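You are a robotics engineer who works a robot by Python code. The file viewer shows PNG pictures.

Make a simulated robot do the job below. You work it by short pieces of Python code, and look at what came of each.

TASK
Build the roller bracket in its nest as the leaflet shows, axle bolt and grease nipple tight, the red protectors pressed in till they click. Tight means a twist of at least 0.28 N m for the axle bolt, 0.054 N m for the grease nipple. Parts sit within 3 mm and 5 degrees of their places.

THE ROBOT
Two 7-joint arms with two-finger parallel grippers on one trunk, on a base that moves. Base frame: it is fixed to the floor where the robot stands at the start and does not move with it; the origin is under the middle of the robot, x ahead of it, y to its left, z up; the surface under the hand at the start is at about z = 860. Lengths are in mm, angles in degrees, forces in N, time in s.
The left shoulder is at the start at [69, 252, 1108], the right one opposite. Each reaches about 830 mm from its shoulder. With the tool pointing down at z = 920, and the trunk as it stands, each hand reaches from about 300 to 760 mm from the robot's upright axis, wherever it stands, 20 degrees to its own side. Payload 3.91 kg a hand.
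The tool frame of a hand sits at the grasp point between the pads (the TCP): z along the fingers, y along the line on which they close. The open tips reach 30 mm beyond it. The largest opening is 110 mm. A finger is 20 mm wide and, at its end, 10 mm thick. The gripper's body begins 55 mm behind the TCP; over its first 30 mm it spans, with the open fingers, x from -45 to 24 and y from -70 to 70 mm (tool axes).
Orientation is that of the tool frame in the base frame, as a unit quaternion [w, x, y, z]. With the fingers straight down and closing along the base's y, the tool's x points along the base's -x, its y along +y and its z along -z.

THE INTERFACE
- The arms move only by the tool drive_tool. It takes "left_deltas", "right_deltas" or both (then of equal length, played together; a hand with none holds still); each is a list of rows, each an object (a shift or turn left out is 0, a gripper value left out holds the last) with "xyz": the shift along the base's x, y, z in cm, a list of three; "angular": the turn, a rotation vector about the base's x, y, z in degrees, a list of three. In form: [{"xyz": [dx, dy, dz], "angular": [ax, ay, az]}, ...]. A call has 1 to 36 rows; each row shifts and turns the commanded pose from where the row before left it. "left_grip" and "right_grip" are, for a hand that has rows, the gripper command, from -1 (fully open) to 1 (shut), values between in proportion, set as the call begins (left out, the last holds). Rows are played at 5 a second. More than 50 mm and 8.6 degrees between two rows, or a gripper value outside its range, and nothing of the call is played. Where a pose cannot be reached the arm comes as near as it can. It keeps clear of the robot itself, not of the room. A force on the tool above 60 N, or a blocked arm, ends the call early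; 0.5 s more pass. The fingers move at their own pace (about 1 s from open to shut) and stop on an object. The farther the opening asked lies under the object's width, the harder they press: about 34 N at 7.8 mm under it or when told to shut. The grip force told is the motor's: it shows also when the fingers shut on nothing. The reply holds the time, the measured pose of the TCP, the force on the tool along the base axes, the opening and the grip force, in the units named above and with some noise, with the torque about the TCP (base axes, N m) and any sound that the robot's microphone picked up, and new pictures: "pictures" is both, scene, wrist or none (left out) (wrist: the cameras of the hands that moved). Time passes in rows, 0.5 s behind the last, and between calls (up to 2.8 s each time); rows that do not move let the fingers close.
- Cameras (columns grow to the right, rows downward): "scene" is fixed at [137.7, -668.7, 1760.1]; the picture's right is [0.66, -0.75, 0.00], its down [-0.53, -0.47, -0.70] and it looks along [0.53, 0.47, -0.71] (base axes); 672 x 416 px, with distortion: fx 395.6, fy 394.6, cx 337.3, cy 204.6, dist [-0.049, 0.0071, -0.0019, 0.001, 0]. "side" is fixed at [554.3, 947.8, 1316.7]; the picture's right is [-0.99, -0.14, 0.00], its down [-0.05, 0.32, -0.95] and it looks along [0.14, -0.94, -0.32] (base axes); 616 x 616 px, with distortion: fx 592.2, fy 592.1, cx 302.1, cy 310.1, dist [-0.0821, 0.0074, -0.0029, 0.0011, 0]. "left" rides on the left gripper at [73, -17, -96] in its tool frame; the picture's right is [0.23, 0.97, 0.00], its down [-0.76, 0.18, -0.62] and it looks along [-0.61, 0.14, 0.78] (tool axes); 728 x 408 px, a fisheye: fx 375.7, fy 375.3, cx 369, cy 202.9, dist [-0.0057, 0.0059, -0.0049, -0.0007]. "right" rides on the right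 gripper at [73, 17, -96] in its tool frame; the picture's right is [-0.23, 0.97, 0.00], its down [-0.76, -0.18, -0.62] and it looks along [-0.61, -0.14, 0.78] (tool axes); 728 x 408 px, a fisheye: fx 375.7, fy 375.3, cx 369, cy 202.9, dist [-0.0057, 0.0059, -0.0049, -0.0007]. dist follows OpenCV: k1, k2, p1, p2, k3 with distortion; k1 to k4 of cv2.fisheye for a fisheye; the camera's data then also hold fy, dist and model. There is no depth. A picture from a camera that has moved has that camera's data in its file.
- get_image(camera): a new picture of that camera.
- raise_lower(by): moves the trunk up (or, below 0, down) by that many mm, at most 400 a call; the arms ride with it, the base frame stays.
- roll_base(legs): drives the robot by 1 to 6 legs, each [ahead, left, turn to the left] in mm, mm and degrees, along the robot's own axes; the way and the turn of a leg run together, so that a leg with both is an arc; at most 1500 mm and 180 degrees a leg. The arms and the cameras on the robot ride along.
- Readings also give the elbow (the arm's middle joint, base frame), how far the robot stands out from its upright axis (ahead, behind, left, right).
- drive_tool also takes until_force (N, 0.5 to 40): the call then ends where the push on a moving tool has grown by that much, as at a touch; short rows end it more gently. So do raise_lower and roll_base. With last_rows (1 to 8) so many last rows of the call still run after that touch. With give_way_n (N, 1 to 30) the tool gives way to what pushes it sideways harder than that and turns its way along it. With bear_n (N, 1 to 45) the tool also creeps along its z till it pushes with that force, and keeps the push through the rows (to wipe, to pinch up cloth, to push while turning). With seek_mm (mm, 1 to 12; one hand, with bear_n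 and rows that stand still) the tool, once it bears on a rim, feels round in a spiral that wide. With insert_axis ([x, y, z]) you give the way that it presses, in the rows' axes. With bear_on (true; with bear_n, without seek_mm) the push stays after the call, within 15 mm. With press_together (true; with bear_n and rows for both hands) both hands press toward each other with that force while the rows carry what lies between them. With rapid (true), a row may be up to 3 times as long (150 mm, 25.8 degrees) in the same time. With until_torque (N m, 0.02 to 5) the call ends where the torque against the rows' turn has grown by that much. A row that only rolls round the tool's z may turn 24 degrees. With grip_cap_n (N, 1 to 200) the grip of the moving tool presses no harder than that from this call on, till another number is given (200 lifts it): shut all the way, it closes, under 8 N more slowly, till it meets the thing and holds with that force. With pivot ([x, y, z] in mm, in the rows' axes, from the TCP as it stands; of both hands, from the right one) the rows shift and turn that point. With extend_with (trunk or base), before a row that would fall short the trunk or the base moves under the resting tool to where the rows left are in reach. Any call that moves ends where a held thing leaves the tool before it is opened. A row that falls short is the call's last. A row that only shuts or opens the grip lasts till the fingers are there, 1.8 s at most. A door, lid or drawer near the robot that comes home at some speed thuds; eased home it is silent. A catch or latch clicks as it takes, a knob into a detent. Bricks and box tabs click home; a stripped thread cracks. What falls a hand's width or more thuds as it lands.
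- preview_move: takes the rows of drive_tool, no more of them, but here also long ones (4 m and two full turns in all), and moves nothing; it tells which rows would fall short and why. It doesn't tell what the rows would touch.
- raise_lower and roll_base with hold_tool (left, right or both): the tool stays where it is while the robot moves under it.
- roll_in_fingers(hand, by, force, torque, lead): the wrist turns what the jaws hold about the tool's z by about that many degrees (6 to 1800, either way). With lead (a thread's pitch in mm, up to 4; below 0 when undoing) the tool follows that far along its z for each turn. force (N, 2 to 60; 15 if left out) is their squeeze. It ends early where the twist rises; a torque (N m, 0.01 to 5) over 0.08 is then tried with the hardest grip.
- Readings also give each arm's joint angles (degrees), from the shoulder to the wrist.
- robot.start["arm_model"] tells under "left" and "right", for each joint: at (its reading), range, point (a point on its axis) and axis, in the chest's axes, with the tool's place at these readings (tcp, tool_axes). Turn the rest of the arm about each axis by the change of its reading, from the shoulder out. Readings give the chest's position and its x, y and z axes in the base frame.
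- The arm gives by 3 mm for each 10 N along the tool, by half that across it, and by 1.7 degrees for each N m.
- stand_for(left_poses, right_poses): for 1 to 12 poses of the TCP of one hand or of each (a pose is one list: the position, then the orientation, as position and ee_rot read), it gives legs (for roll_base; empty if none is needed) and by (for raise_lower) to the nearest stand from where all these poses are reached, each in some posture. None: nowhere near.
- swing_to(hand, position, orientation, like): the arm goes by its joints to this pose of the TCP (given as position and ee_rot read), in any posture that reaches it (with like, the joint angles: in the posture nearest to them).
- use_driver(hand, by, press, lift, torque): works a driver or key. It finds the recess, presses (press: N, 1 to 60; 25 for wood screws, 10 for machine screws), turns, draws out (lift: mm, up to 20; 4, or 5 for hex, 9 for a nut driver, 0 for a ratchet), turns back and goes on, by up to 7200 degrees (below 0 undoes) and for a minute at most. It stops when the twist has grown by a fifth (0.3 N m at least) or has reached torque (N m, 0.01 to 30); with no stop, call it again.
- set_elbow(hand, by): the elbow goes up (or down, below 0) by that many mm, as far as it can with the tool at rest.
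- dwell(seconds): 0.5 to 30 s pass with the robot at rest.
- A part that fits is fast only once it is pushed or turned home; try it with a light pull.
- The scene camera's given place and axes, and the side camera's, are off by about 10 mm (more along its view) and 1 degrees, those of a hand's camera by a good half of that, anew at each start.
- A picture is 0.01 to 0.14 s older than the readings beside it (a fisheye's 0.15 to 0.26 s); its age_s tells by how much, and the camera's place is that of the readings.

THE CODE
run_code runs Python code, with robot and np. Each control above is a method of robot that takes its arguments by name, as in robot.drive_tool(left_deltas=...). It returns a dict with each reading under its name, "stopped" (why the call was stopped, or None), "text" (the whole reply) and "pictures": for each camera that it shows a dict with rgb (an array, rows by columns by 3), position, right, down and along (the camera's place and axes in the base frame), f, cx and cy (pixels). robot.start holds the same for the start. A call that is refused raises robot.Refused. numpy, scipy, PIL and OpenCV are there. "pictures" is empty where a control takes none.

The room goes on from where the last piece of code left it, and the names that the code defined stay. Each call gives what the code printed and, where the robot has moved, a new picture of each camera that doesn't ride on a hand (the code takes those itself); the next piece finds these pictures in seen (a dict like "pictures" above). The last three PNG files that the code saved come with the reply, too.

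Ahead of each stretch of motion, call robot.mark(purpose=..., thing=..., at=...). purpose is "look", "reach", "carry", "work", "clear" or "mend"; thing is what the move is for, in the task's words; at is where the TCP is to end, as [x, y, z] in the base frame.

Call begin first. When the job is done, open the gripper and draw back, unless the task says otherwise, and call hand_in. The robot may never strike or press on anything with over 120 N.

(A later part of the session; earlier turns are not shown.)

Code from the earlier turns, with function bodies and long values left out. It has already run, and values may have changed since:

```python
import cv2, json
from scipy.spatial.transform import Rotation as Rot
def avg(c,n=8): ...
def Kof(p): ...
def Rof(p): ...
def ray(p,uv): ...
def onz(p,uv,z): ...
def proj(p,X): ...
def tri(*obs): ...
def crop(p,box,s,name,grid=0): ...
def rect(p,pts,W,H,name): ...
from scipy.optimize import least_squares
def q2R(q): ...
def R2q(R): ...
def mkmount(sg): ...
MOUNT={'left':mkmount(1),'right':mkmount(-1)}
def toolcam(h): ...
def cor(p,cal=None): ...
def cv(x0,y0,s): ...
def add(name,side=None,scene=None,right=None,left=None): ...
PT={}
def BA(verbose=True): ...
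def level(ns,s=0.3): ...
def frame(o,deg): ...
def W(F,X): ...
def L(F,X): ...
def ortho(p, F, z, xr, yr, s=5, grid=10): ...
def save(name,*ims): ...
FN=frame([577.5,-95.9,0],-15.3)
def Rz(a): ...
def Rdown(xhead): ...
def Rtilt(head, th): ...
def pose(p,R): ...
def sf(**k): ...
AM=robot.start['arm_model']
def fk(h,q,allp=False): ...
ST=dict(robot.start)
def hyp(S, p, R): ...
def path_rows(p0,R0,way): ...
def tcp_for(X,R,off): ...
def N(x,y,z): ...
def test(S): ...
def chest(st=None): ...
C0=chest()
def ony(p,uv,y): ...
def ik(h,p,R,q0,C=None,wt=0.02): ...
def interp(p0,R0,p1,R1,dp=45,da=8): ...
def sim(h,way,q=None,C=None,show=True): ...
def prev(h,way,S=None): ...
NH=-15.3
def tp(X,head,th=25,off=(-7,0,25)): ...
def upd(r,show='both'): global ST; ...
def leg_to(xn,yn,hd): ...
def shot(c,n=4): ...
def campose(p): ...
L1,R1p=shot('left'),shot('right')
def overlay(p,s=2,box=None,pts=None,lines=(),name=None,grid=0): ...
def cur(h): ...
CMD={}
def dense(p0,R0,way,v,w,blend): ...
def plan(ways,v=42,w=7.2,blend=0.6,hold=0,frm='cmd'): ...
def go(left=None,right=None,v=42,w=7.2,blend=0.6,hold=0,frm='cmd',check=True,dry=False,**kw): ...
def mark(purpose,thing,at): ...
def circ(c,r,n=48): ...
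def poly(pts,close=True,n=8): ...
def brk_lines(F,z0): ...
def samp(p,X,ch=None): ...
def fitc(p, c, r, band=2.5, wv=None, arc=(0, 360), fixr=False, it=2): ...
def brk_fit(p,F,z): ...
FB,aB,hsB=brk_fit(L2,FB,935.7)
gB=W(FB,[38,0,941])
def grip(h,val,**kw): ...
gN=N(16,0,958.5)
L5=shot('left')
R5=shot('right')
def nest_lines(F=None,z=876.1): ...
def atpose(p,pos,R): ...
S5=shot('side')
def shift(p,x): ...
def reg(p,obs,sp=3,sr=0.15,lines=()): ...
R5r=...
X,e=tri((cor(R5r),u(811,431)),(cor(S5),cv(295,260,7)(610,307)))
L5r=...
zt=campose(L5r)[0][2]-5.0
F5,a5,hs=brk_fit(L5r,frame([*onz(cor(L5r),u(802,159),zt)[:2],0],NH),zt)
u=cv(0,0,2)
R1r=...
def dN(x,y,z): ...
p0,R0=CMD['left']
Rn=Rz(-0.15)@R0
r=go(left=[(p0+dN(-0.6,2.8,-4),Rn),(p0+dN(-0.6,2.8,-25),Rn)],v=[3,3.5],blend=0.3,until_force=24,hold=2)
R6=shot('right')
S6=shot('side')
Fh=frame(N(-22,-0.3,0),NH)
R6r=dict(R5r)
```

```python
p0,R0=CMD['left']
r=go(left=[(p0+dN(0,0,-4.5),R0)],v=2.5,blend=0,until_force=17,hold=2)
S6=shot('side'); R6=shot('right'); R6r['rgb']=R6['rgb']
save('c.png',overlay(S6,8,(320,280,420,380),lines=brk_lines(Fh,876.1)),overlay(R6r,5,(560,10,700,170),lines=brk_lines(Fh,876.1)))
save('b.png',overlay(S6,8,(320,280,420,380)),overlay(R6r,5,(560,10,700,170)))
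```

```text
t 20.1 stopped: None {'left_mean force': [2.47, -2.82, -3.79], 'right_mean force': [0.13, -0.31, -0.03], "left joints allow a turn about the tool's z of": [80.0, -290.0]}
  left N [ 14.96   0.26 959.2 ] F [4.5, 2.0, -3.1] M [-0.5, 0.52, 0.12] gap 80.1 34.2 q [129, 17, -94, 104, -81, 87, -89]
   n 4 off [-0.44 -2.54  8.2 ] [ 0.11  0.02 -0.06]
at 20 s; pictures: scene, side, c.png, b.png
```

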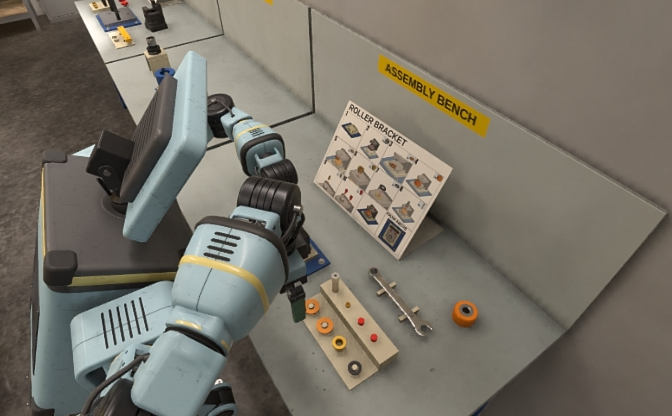

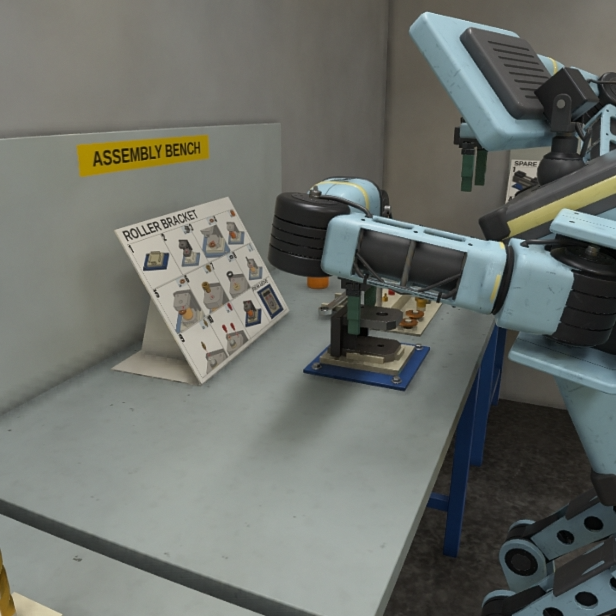

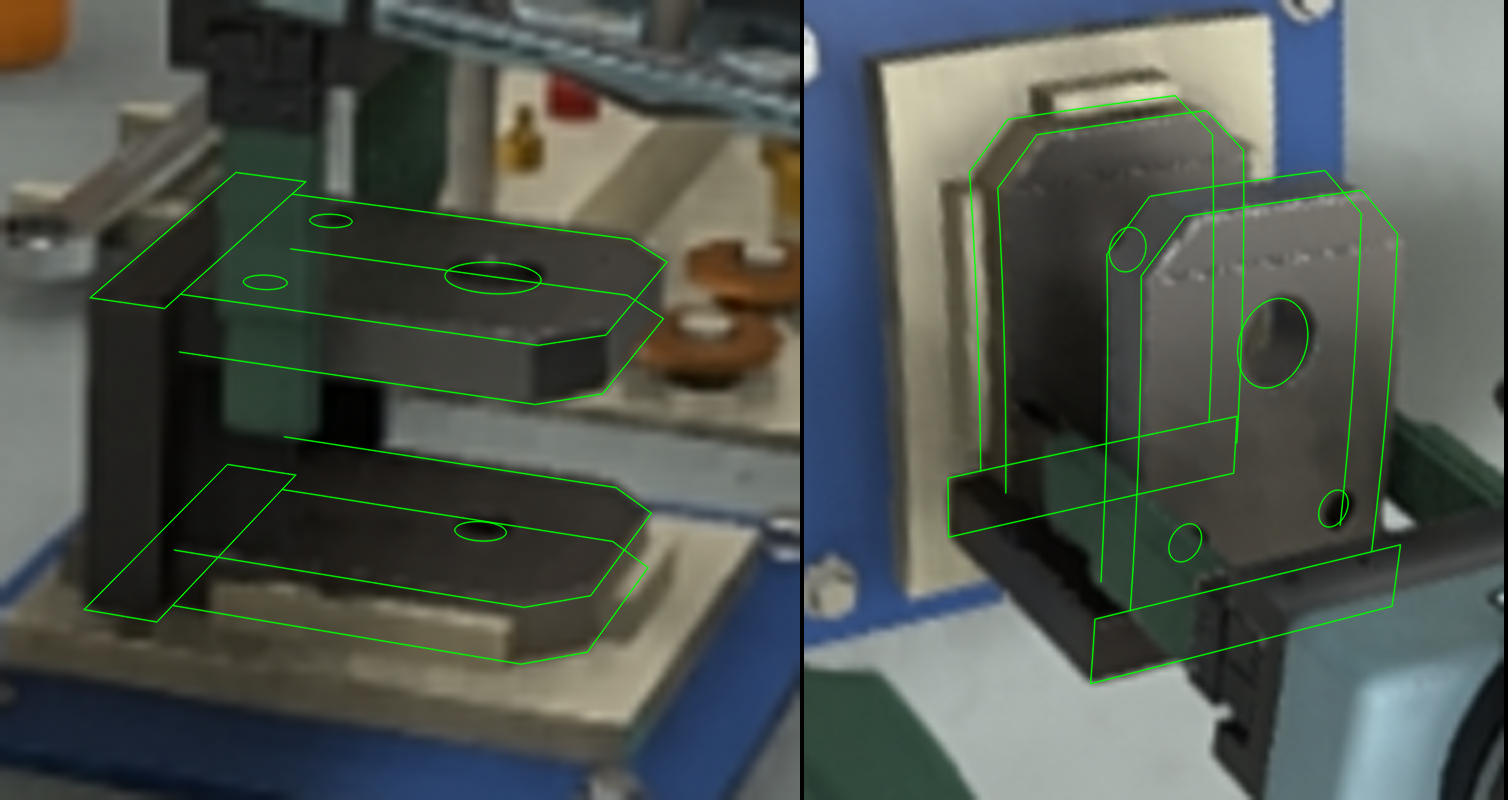

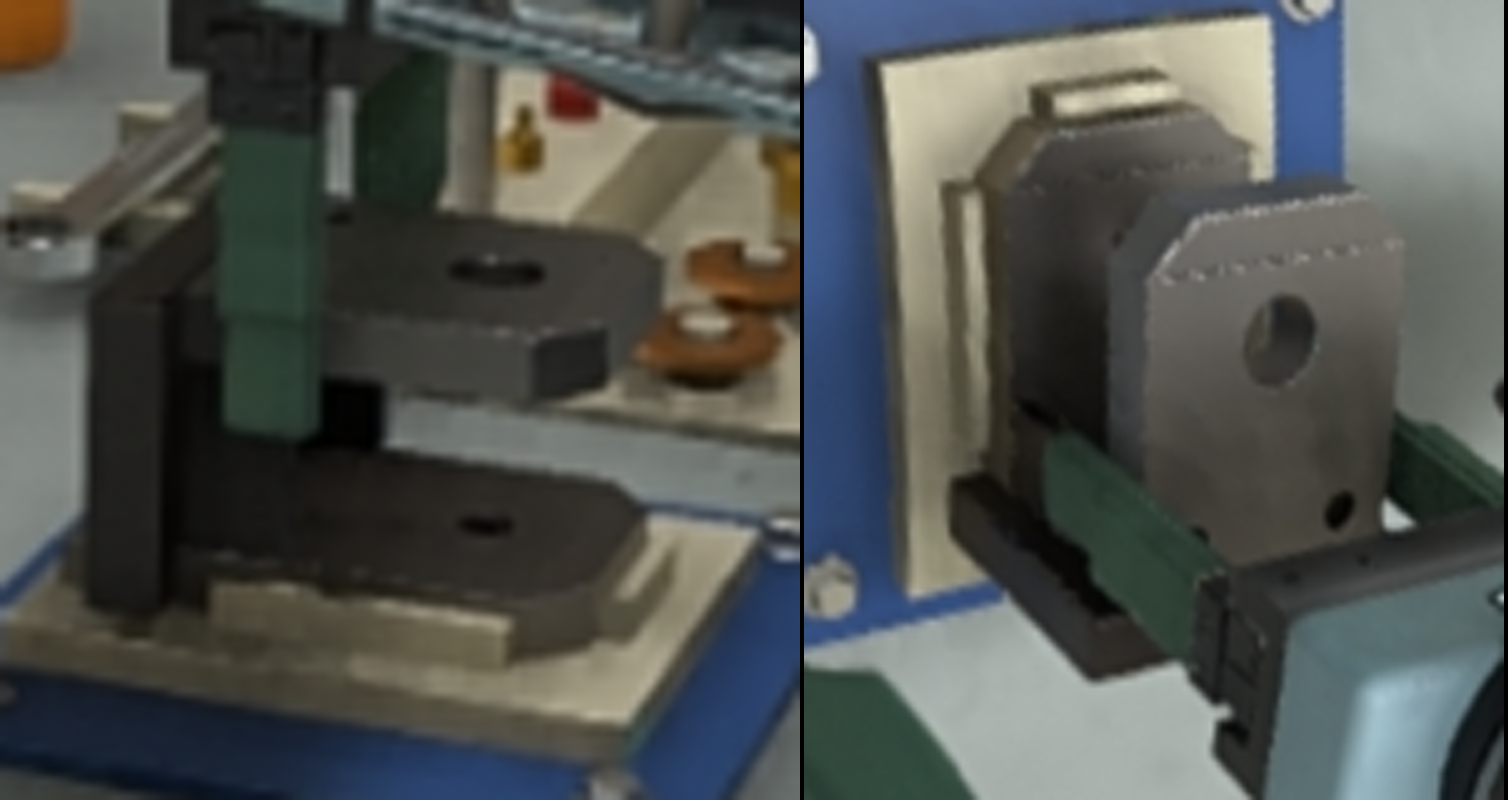

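```python
def chest_at(x,y,hd):
    S=frame(N(x,y,0),hd+NH); return W(S,C0[0]),S[1]@C0[1]
def margin(h,q): rg=np.array(AM[h]['range']); return np.minimum(q-rg[:,0],rg[:,1]-q).min()
rng=np.random.default_rng(0)
def sols(h,p,R,C,n=30):
    rg=np.array(AM[h]['range']); out=[]
    for i in range(n):
        q,e,el=ik(h,p,R,rng.uniform(rg[:,0],rg[:,1]),C,0.002)
        if e<1: out.append((margin(h,q),q,el))
    return sorted(out,key=lambda t:-t[0])
CW=chest_at(-615,-150,12)
hN=N(-22,0,893)
for m,q,el in sols('right',*tp(N(-28,-195,930),15),CW,40): print(round(m),q.round(),L(FN,el).round())
def obs_pose(head,th,zc):
    R=Rtilt(head+NH,th); return N(-21.8,0,zc)-R@MOUNT['left'][0],R
print(ST['right_joint angles'])
q=sim('left',[(cur('left')[0]+[0,0,70],cur('left')[1]),(N(0,20,1090),Rtilt(NH-110,80)),obs_pose(-40,55,1240)])
print(ik('left',*obs_pose(-40,55,1240),q,CW))
```

```text
14 [  64.   34.  -44.  130.    1.  -84. -128.] [-281. -509.  883.]
14 [  60.   30.  -40.  130.    0.  -84. -133.] [-293. -495.  865.]
14 [  56.   26.  -34.  130.   -2.  -84. -139.] [-309. -475.  845.]
9 [-49. 138.  60. 130.  14. -76. -72.] [-196. -529. 1147.]
0 [ 149.   30. -141.  130. -164.   71.  129.] [-199. -472. 1235.]
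0 [ 41. -17.  -7. 130. -13. -78. 172.] [-424. -266.  802.]
0 [ 149.   30. -141.  130. -164.   71.  128.] [-199. -474. 1234.]
0 [-34. 147.  43. 130.  16. -72. -56.] [-197. -488. 1217.]
0 [ 150.   28. -142.  130. -164.   70.  131.] [-200. -466. 1241.]
0 [-34. 147.  43. 130.  16. -72. -56.] [-197. -488. 1217.]
0 [ 150.   28. -143.  130. -164.   70.  131.] [-200. -466. 1242.]
0 [ -34.  147.   43.  130. -164.   72.  124.] [-197. -488. 1217.]
0 [ 150.   28. -142.  130. -164.   70.  131.] [-200. -466. 1242.]
0 [ 41. -17.  -7. 130. -13. -78. 172.] [-424. -266.  802.]
0 [ 41. -17.  -7. 130. -13. -78. 172.] [-424. -266.  802.]
0 [ 150.   28. -142.  130. -164.   70.  131.] [-200. -466. 1241.]
0 [ 40. -23.  -4. 130. -14. -76. 166.] [-436. -236.  813.]
[29.9, 131.0, 35.0, 120.1, 142.3, -93.1, 44.8]
   [ 592. -100. 1029.] [135.  17. -89. 101. -74.  92. -90.] err 0.0 elbow [ 644.  203. 1198.]
   [ 583.  -77. 1090.] [145.  25. -90. 104. -61.  85. -25.] err 0.0 elbow [ 632.  255. 1242.]
   [ 539.  -95. 1120.] [161.  26. -95. 127. -85.  65.  71.] err 0.0 elbow [ 588.  280. 1312.]
(array([140.92,  24.03, -92.28,  85.69, -77.37,  63.62,  11.78]), np.float64(0.019718489743915744), array([ 328.2 ,  259.12, 1223.27]))
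at 20 s; pictures: none, as the robot has not moved
```

```python
def ik2(h,p,R,q0,C,ez=None):
    pc=C[1].T@(np.array(p)-C[0]); Rc=C[1].T@R; rg=np.array(AM[h]['range']); q0=np.clip(q0,rg[:,0]+.5,rg[:,1]-.5)
    def f(q):
        a,B,pts=fk(h,q,True); return np.r_[a-pc,3*np.degrees(Rot.from_matrix(B@Rc.T).as_rotvec()),0.003*(q-q0),0.02*((C[0]+C[1]@pts[3][0])[2]-ez)]
    s=least_squares(f,q0,bounds=(rg[:,0],rg[:,1]),max_nfev=60); return s.x,np.linalg.norm(s.fun[:6]),C[0]+C[1]@fk(h,s.x,True)[2][3][0]
seq=[('w1pre',tp(N(-60,-205,930),15)),('w1',tp(N(-28,-195,874),15)),('pre',tp(N(-90,0,900),0)),('ins',tp(hN,0)),('pre',tp(N(-90,0,900),0)),('via',tp(N(50,-380,1000),5)),('rol',tp(N(277,-427,870),3)),('via',tp(N(50,-380,1000),5)),('w2',tp(N(-28,-258,874),15))]
for st in [(-615,-150,12),(-600,-150,0),(-580,-150,0)]:
    C=chest_at(*st); print(st)
    for q0 in [[105,45,-95,130,25,-70,-90]]:
        q=np.array(q0,float)
        for nm,w_ in seq:
            q,e,el=ik2('right',*w_,q,C,1070); print('  ',nm,q.round(),round(e,1),L(FN,el).round())
```

```text
(-615, -150, 12)
   w1pre [111.  49. -99. 137.  10. -84. -85.] 0.0 [-213. -559. 1070.]
   w1 [ 113.   44. -111.  127.    4.  -77.  -77.] 0.0 [-200. -537. 1070.]
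   pre [ 114.   -1. -104.  101.   23. -107.  -66.] 0.0 [-178. -282. 1070.]
   ins [ 114.    2. -105.   92.   22.  -96.  -71.] 0.0 [-174. -295. 1070.]
   pre [ 114.   -1. -104.  101.   23. -107.  -66.] 0.0 [-178. -282. 1070.]
   via [  98.   71.  -68.  124.   27.  -64. -110.] 0.0 [-306. -656. 1071.]
   rol [ 113.   41. -108.   53.   28.  -19. -100.] 0.0 [-193. -523. 1069.]
   via [  98.   71.  -68.  124.   27.  -64. -110.] 0.0 [-306. -657. 1071.]
   w2 [ 111.   57. -110.  131.   -0.  -70.  -81.] 0.0 [-242. -599. 1069.]
(-600, -150, 0)
   w1pre [ 113.   33. -100.  129.   12.  -80.  -87.] 0.0 [-238. -560. 1070.]
   w1 [ 114.   28. -110.  118.    6.  -72.  -79.] 0.0 [-227. -537. 1070.]
   pre [ 114.  -14. -105.   92.   23. -100.  -70.] 0.0 [-217. -293. 1070.]
   ins [ 114.  -13. -105.   81.   22.  -89.  -74.] 0.0 [-216. -298. 1070.]
   pre [ 114.  -14. -105.   92.   23. -100.  -70.] 0.0 [-217. -293. 1070.]
   via [ 108.   53.  -78.  116.   27.  -63. -111.] 0.0 [-312. -653. 1070.]
   rol [ 115.   15. -128.   31.   56.   -8. -111.] 0.0 [-205. -467. 1068.]
   via [ 108.   53.  -78.  116.   27.  -63. -111.] 0.0 [-312. -653. 1071.]
   w2 [ 113.   40. -110.  123.    3.  -66.  -81.] 0.0 [-261. -596. 1070.]
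(-580, -150, 0)
   w1pre [ 113.   33. -101.  132.   11.  -83.  -86.] 0.0 [-217. -559. 1070.]
   w1 [ 114.   28. -111.  122.    6.  -76.  -77.] 0.0 [-207. -537. 1070.]
   pre [ 114.  -15. -105.   95.   23. -103.  -68.] 0.0 [-199. -288. 1070.]
   ins [ 114.  -13. -106.   85.   23.  -92.  -73.] 0.0 [-196. -298. 1070.]
   pre [ 114.  -15. -105.   95.   23. -103.  -68.] 0.0 [-199. -288. 1070.]
   via [ 108.   55.  -78.  121.   26.  -65. -109.] 0.0 [-300. -660. 1070.]
   rol [ 114.   24. -113.   46.   33.  -17. -101.] 0.0 [-197. -511. 1069.]
   via [ 108.   55.  -78.  121.   26.  -65. -109.] 0.0 [-300. -660. 1070.]
   w2 [ 113.   41. -111.  127.    2.  -70.  -80.] 0.0 [-242. -599. 1070.]
at 20 s; pictures: none, as the robot has not moved
```

```python
mark('clear','roller bracket',N(10,20,1110))
grip('left',-1)
go(left=[(CMD['left'][0]+[0,0,75],CMD['left'][1]),(N(10,20,1110),Rtilt(NH-115,80))],v=[30,42])
lg=leg_to(-615,-150,12); print(lg)
mark('reach','lower thrust washer',tp(N(-28,-195,874),10)[0])
r=upd(robot.roll_base(legs=[lg])); print(L(FN,[*ST['robot x, y, heading'][:2],0]),ST['robot x, y, heading'][2]-NH)
CMD.clear()
go(left=[obs_pose(-40,55,1240)],dry=True)
```

```text
t 22.4 stopped: None {'left_mean force': [0.08, 0.14, -3.41], 'right_mean force': [-0.33, 0.16, -0.04], "left joints allow a turn about the tool's z of": [80.0, -290.0]}
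  left N [ 14.35   0.61 959.1 ] F [0.0, -0.1, 0.8] M [-0.01, -0.01, 0.0] gap 109.8 0.0 q [129, 17, -94, 104, -81, 87, -89]
t 25.6 stopped: None {"left joints allow a turn about the tool's z of": [150.0, -220.0]}
  left N [   8.26   18.33 1109.7 ] F [-0.2, -0.5, -0.5] M [0.01, 0.01, 0.02] gap 109.8 0.2 q [145, 23, -88, 99, -59, 89, -31]
   n 14 off [-1.74 -1.67 -0.3 ] [-0.08  0.22  0.02]
[-200.0003608380116, -157.0240813767386, 16.7]
t 28.0 stopped: None {}
  left N [-197.37  -31.18 1109.7 ] F [0.2, -0.5, -0.2] M [0.02, 0.0, 0.02] gap 109.8 0.1 q [145, 23, -88, 100, -59, 89, -32]
  right N [-240.09 -368.82 1189.6 ] F [0.5, -0.5, -0.6] M [-0.02, 0.03, -0.01] gap 109.9 0.2 q [30, 131, 35, 120, 142, -93, 45]
[-607.2  -149.01    0.  ] 12.0
11 rows: every row is in reach
at 28 s; pictures: scene, side
```

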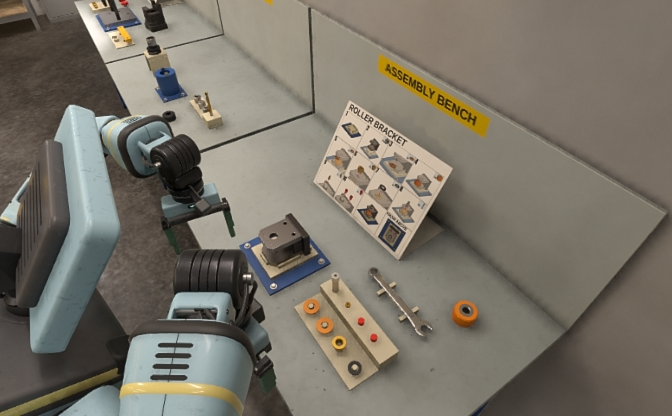

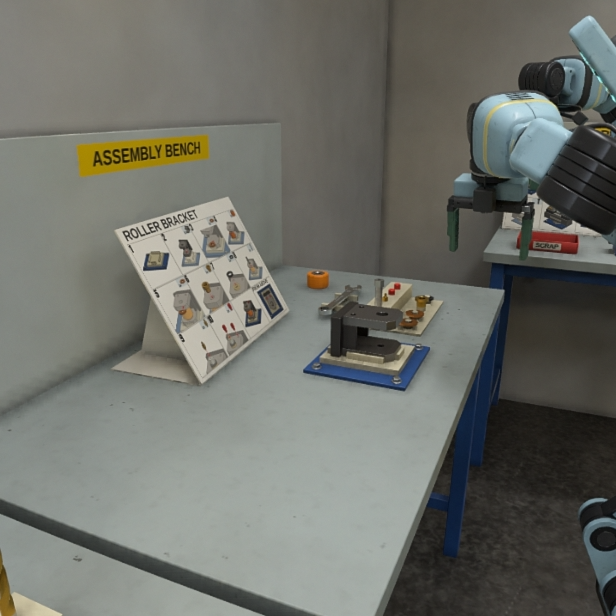

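```python
C=chest(); q0=np.array(ST['right_joint angles'])
wpre=tp(N(-50,-200,960),10)
qT,e,el=ik2('right',*wpre,np.array([111,49,-99,137,10,-84,-85.]),C,1070); print(qT,e)
for t in np.linspace(0,1,9):
    a,B,pts=fk('right',q0+(qT-q0)*t,True); print(L(FN,C[0]+C[1]@a).round(),L(FN,C[0]+C[1]@pts[5][0]).round(),L(FN,C[0]+C[1]@pts[3][0]).round())
S7=shot('side',10); C7=shot('scene',10); L7=shot('left'); R7=shot('right')
crop(S7,(325,295,410,370),14,'a.png',5); overlay(L7,pts=list(PT),name='b.png'); overlay(R7,pts=list(PT),name='c.png');
```

```text
[111.7   44.9  -92.36 135.77  15.8  -91.95 -87.45] 6.973811436054221e-05
[-239. -368. 1189.] [-239. -367. 1379.] [-423. -612. 1337.]
[-202. -449. 1154.] [-224. -447. 1343.] [-441. -659. 1284.]
[-174. -503. 1101.] [-210. -497. 1287.] [-441. -691. 1221.]
[-147. -519. 1040.] [-194. -509. 1224.] [-423. -704. 1158.]
[-116. -499.  987.] [-178. -483. 1166.] [-389. -699. 1103.]
[ -85. -446.  953.] [-169. -428. 1122.] [-342. -677. 1064.]
[ -62. -372.  943.] [-176. -358. 1094.] [-290. -641. 1045.]
[ -55. -287.  954.] [-201. -288. 1075.] [-240. -593. 1047.]
[ -69. -203.  977.] [-239. -233. 1057.] [-200. -539. 1070.]
at 28 s; pictures: a.png, b.png, c.png
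```

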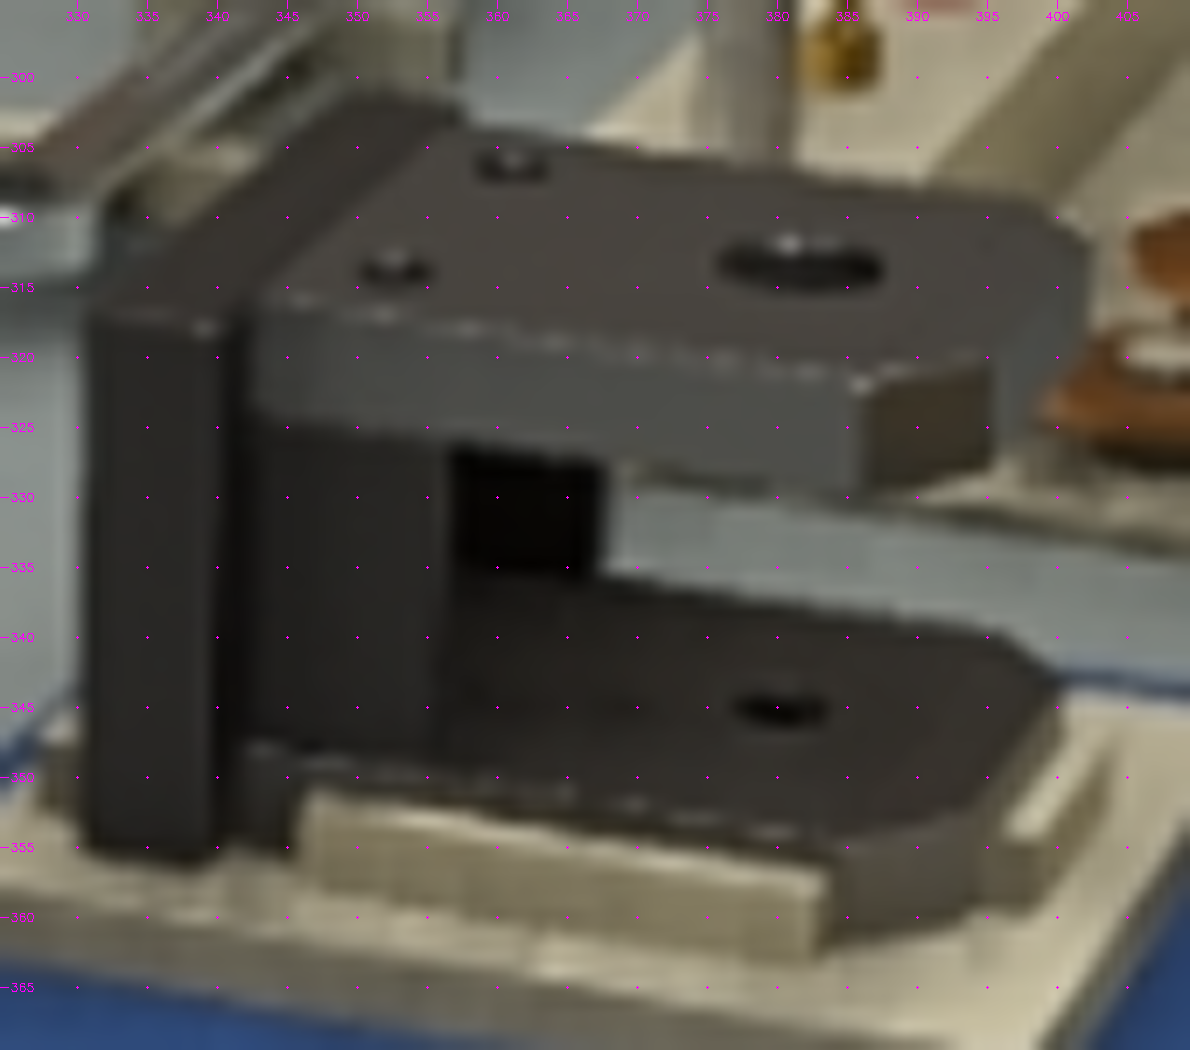

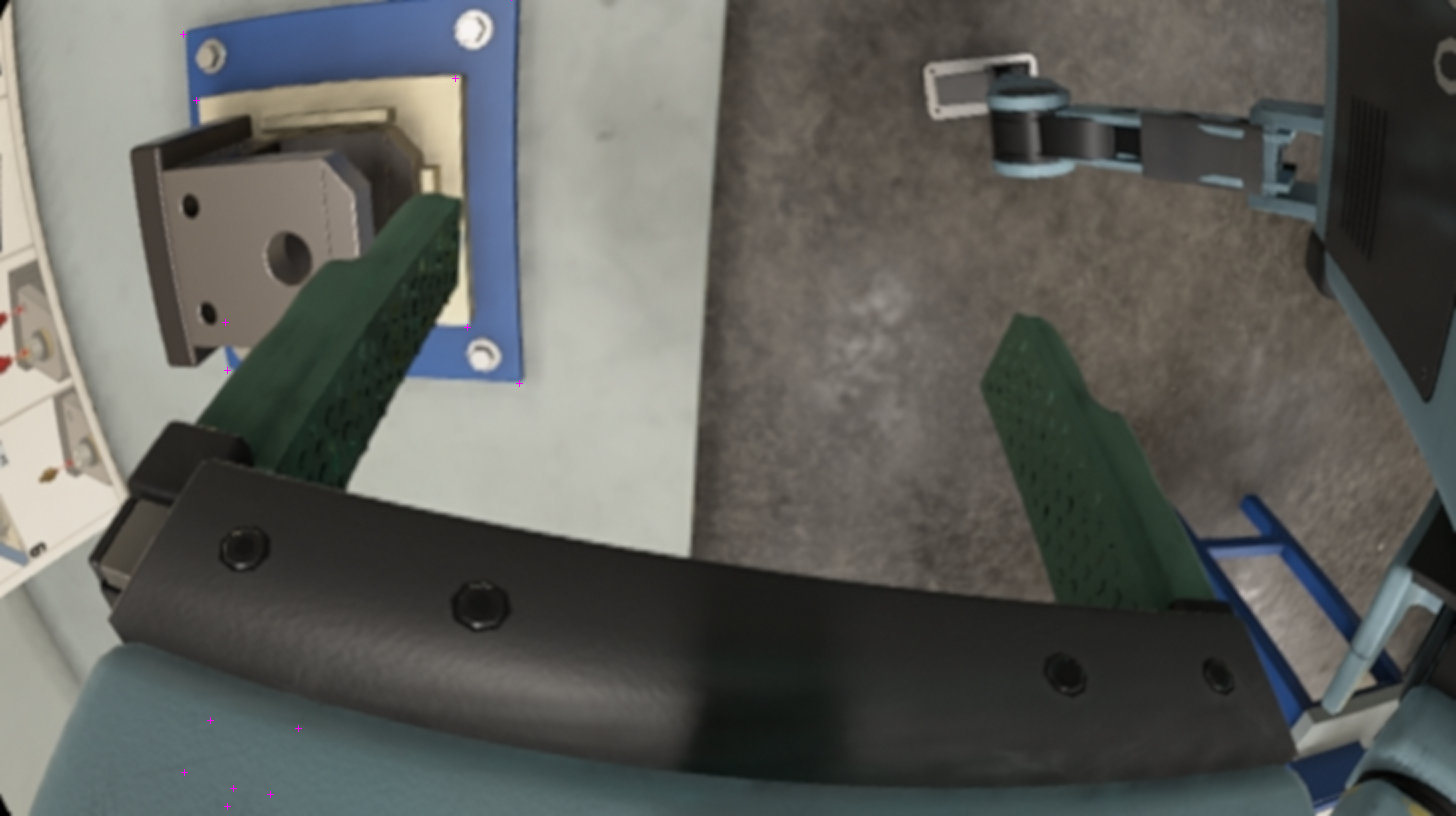

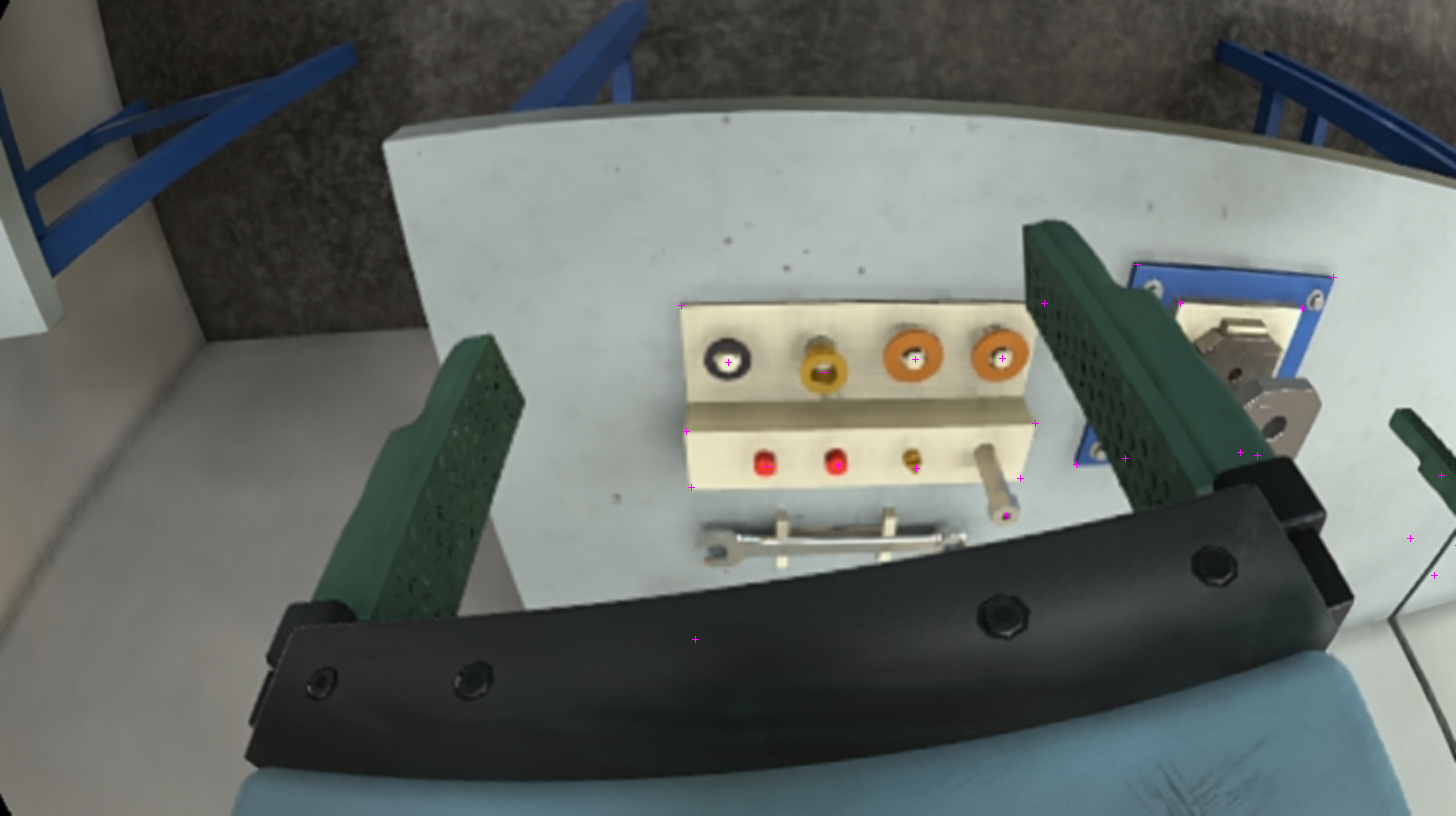

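```python
wpre=tp(N(-45,-215,1030),10)
qT,e,el=ik2('right',*wpre,qT,C,1085); print(qT,e)
for t in np.linspace(0,1,9):
    a,B=fk('right',q0+(qT-q0)*t); print(round(min((C[0]+C[1]@(a+B@np.array([0,s_*70,30])))[2] for s_ in(1,-1))),end=' ')
r=upd(robot.swing_to(hand='right',position=[float(v) for v in wpre[0]],orientation=[float(v) for v in R2q(wpre[1])],like=[float(v) for v in qT]))
print(cur('right')[0]-wpre[0])
w1h=tp(N(-36,-196.5,905),10)
go(right=[w1h],left=[obs_pose(-40,55,1240)],dry=True)
```

```text
[113.24  47.56 -78.69 136.97  26.92 -94.04 -96.58] 0.00011095149412971336
1159 1129 1081 1025 976 945 943 975 1034 t 32.4 stopped: None {}
  left N [-197.46  -31.21 1109.5 ] F [0.2, 0.5, 0.1] M [0.06, -0.01, -0.01] gap 109.8 0.0 q [144, 23, -88, 100, -60, 89, -31]
  right N [ -64.33 -219.24 1047.8 ] F [-0.1, 0.1, -0.1] M [0.0, -0.01, 0.02] gap 109.9 0.0 q [112, 47, -77, 137, 26, -94, -98]
[-0.15 -0.81  0.89]
11 rows: every row is in reach
at 32 s; pictures: scene, side
```

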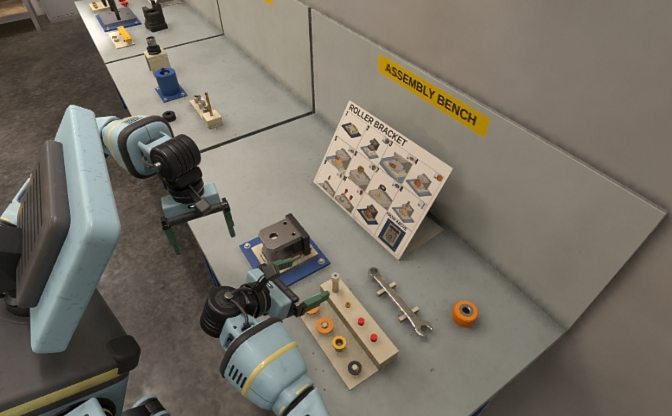

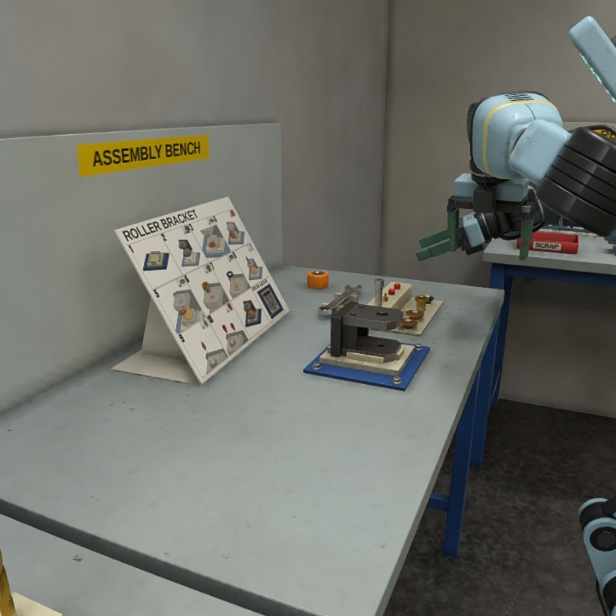

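```python
R8=shot('right')
def G(gap): return float(1-gap/55)
CMD['right']=wpre
go(right=[w1h],left=[obs_pose(-40,55,1240)],right_grip=G(52),hold=1)
R9=shot('right',6); L9=shot('left',6)
overlay(R9,pts=list(PT),name='a.png'); overlay(L9,pts=list(PT),name='b.png'); crop(R9,(60,60,460,290),3.6,'c.png',20);
```

```text
t 34.9 stopped: None {"left joints allow a turn about the tool's z of": [180.0, -180.0], "right joints allow a turn about the tool's z of": [270.0, -130.0]}
  left N [ -35.14   -9.51 1120.  ] F [0.2, -0.4, 0.8] M [-0.02, 0.02, 0.01] gap 109.8 0.1 q [143, 24, -95, 86, -75, 62, 12]
  right N [ -56.66 -199.52  922.5 ] F [-0.9, 0.0, -0.3] M [0.03, -0.02, 0.04] gap 51.7 0.0 q [99, 44, -89, 130, 5, -88, -90]
   n 12 off [ 1.66  0.1  -0.31] [-0.19 -0.02  0.03]
   n 12 off [-1.26  0.4   0.59] [-0.07 -0.33  0.18]
at 35 s; pictures: scene, side, a.png, b.png, c.png
```

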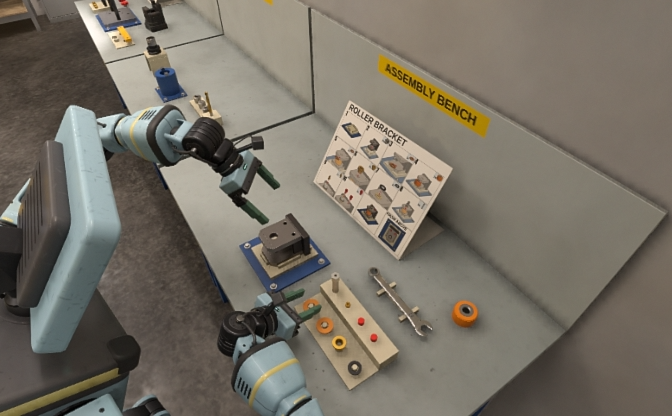

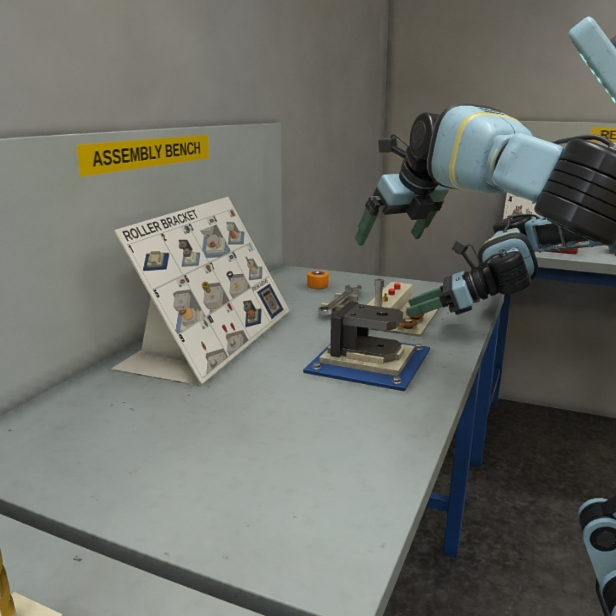

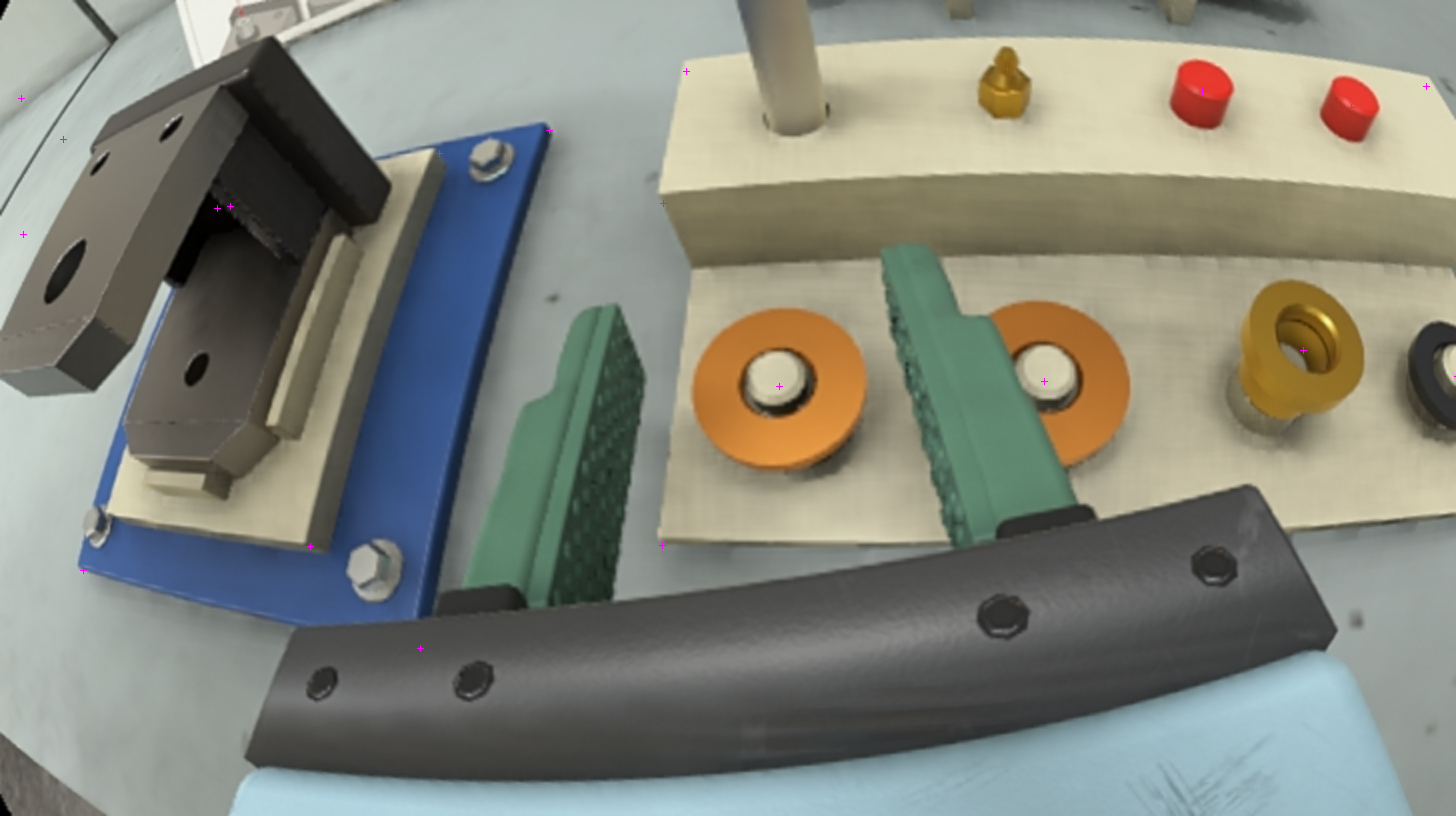

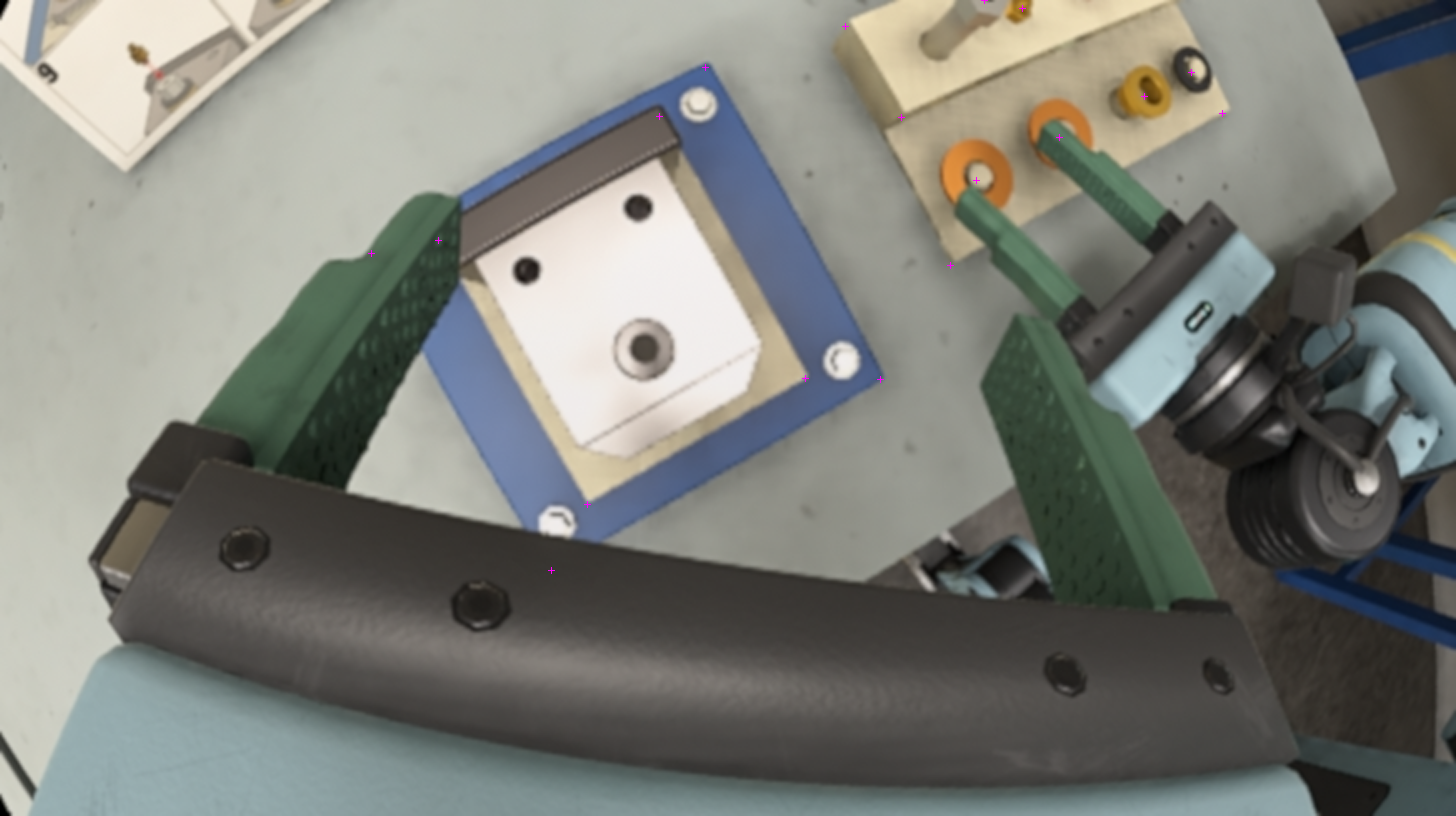

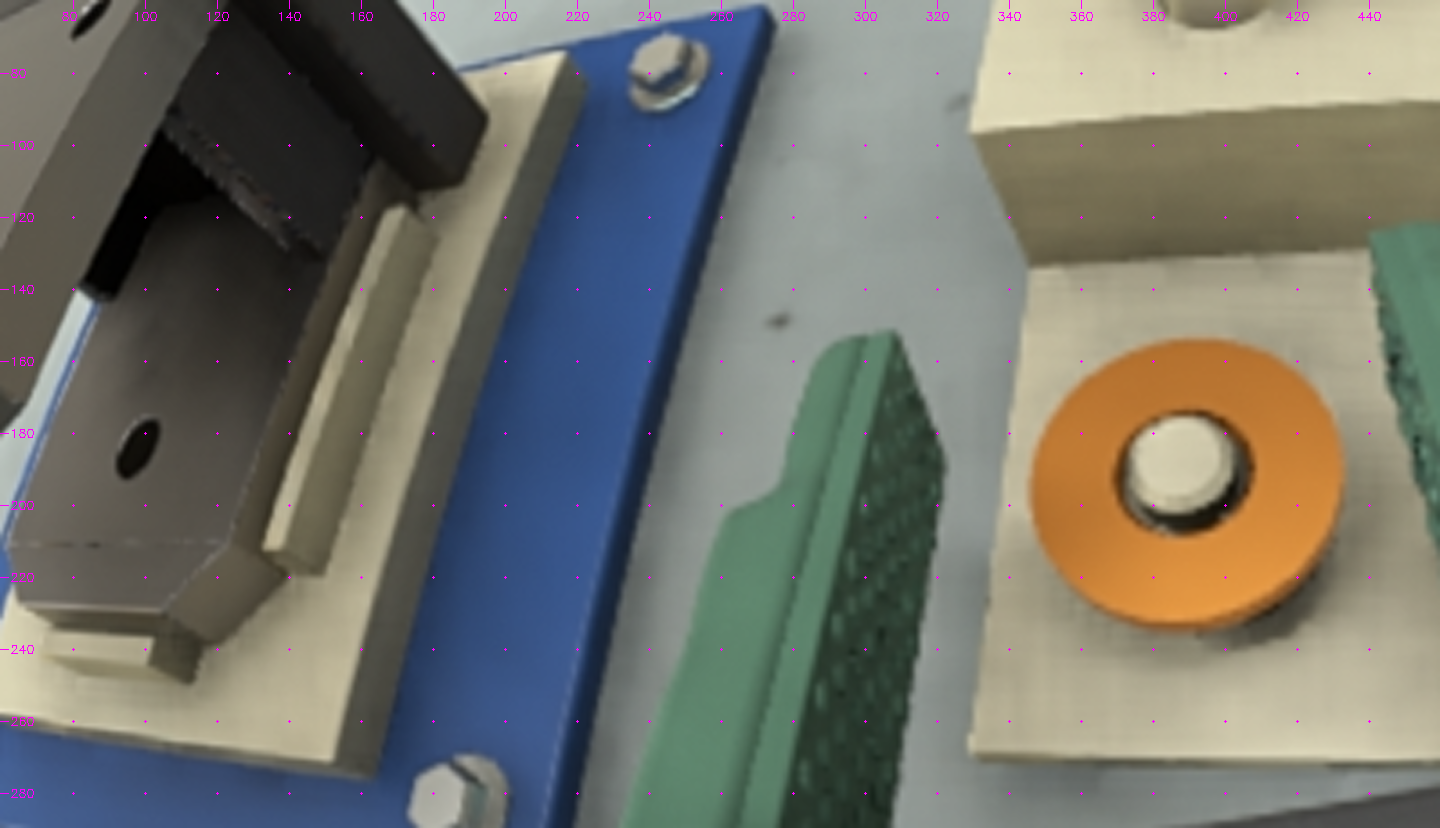

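```python
R9b=shot('right',8); L9b=shot('left',8)
print(np.abs(R9b['rgb'].astype(float)-R9['rgb']).mean(),L(FN,campose(R9)[0]),L(FN,campose(R9b)[0]),L(FN,campose(L9)[0]),L(FN,campose(L9b)[0]))
print(cv2.phaseCorrelate(R9['rgb'][:250,:,1].astype(float),R9b['rgb'][:250,:,1].astype(float)),cv2.phaseCorrelate(L9['rgb'][:250,240:480,1].astype(float),L9b['rgb'][:250,240:480,1].astype(float)))
overlay(R8,name='a.png'); crop(R9b,(0,0,300,300),4.5,'b.png'); crop(R9b,(320,0,728,290),3.5,'c.png');
```

```text
0.7296065862242332 [ -55.64 -201.1   922.76] [ -55.64 -201.1   922.76] [ -35.72   -8.63 1121.14] [ -35.72   -8.63 1121.14]
((0.5039231467290506, -0.0025937508486464367), 0.9905358478707162) ((-0.0033897650160525927, -0.008087295111479875), 0.9760582153497556)
at 35 s; pictures: a.png, b.png, c.png
```

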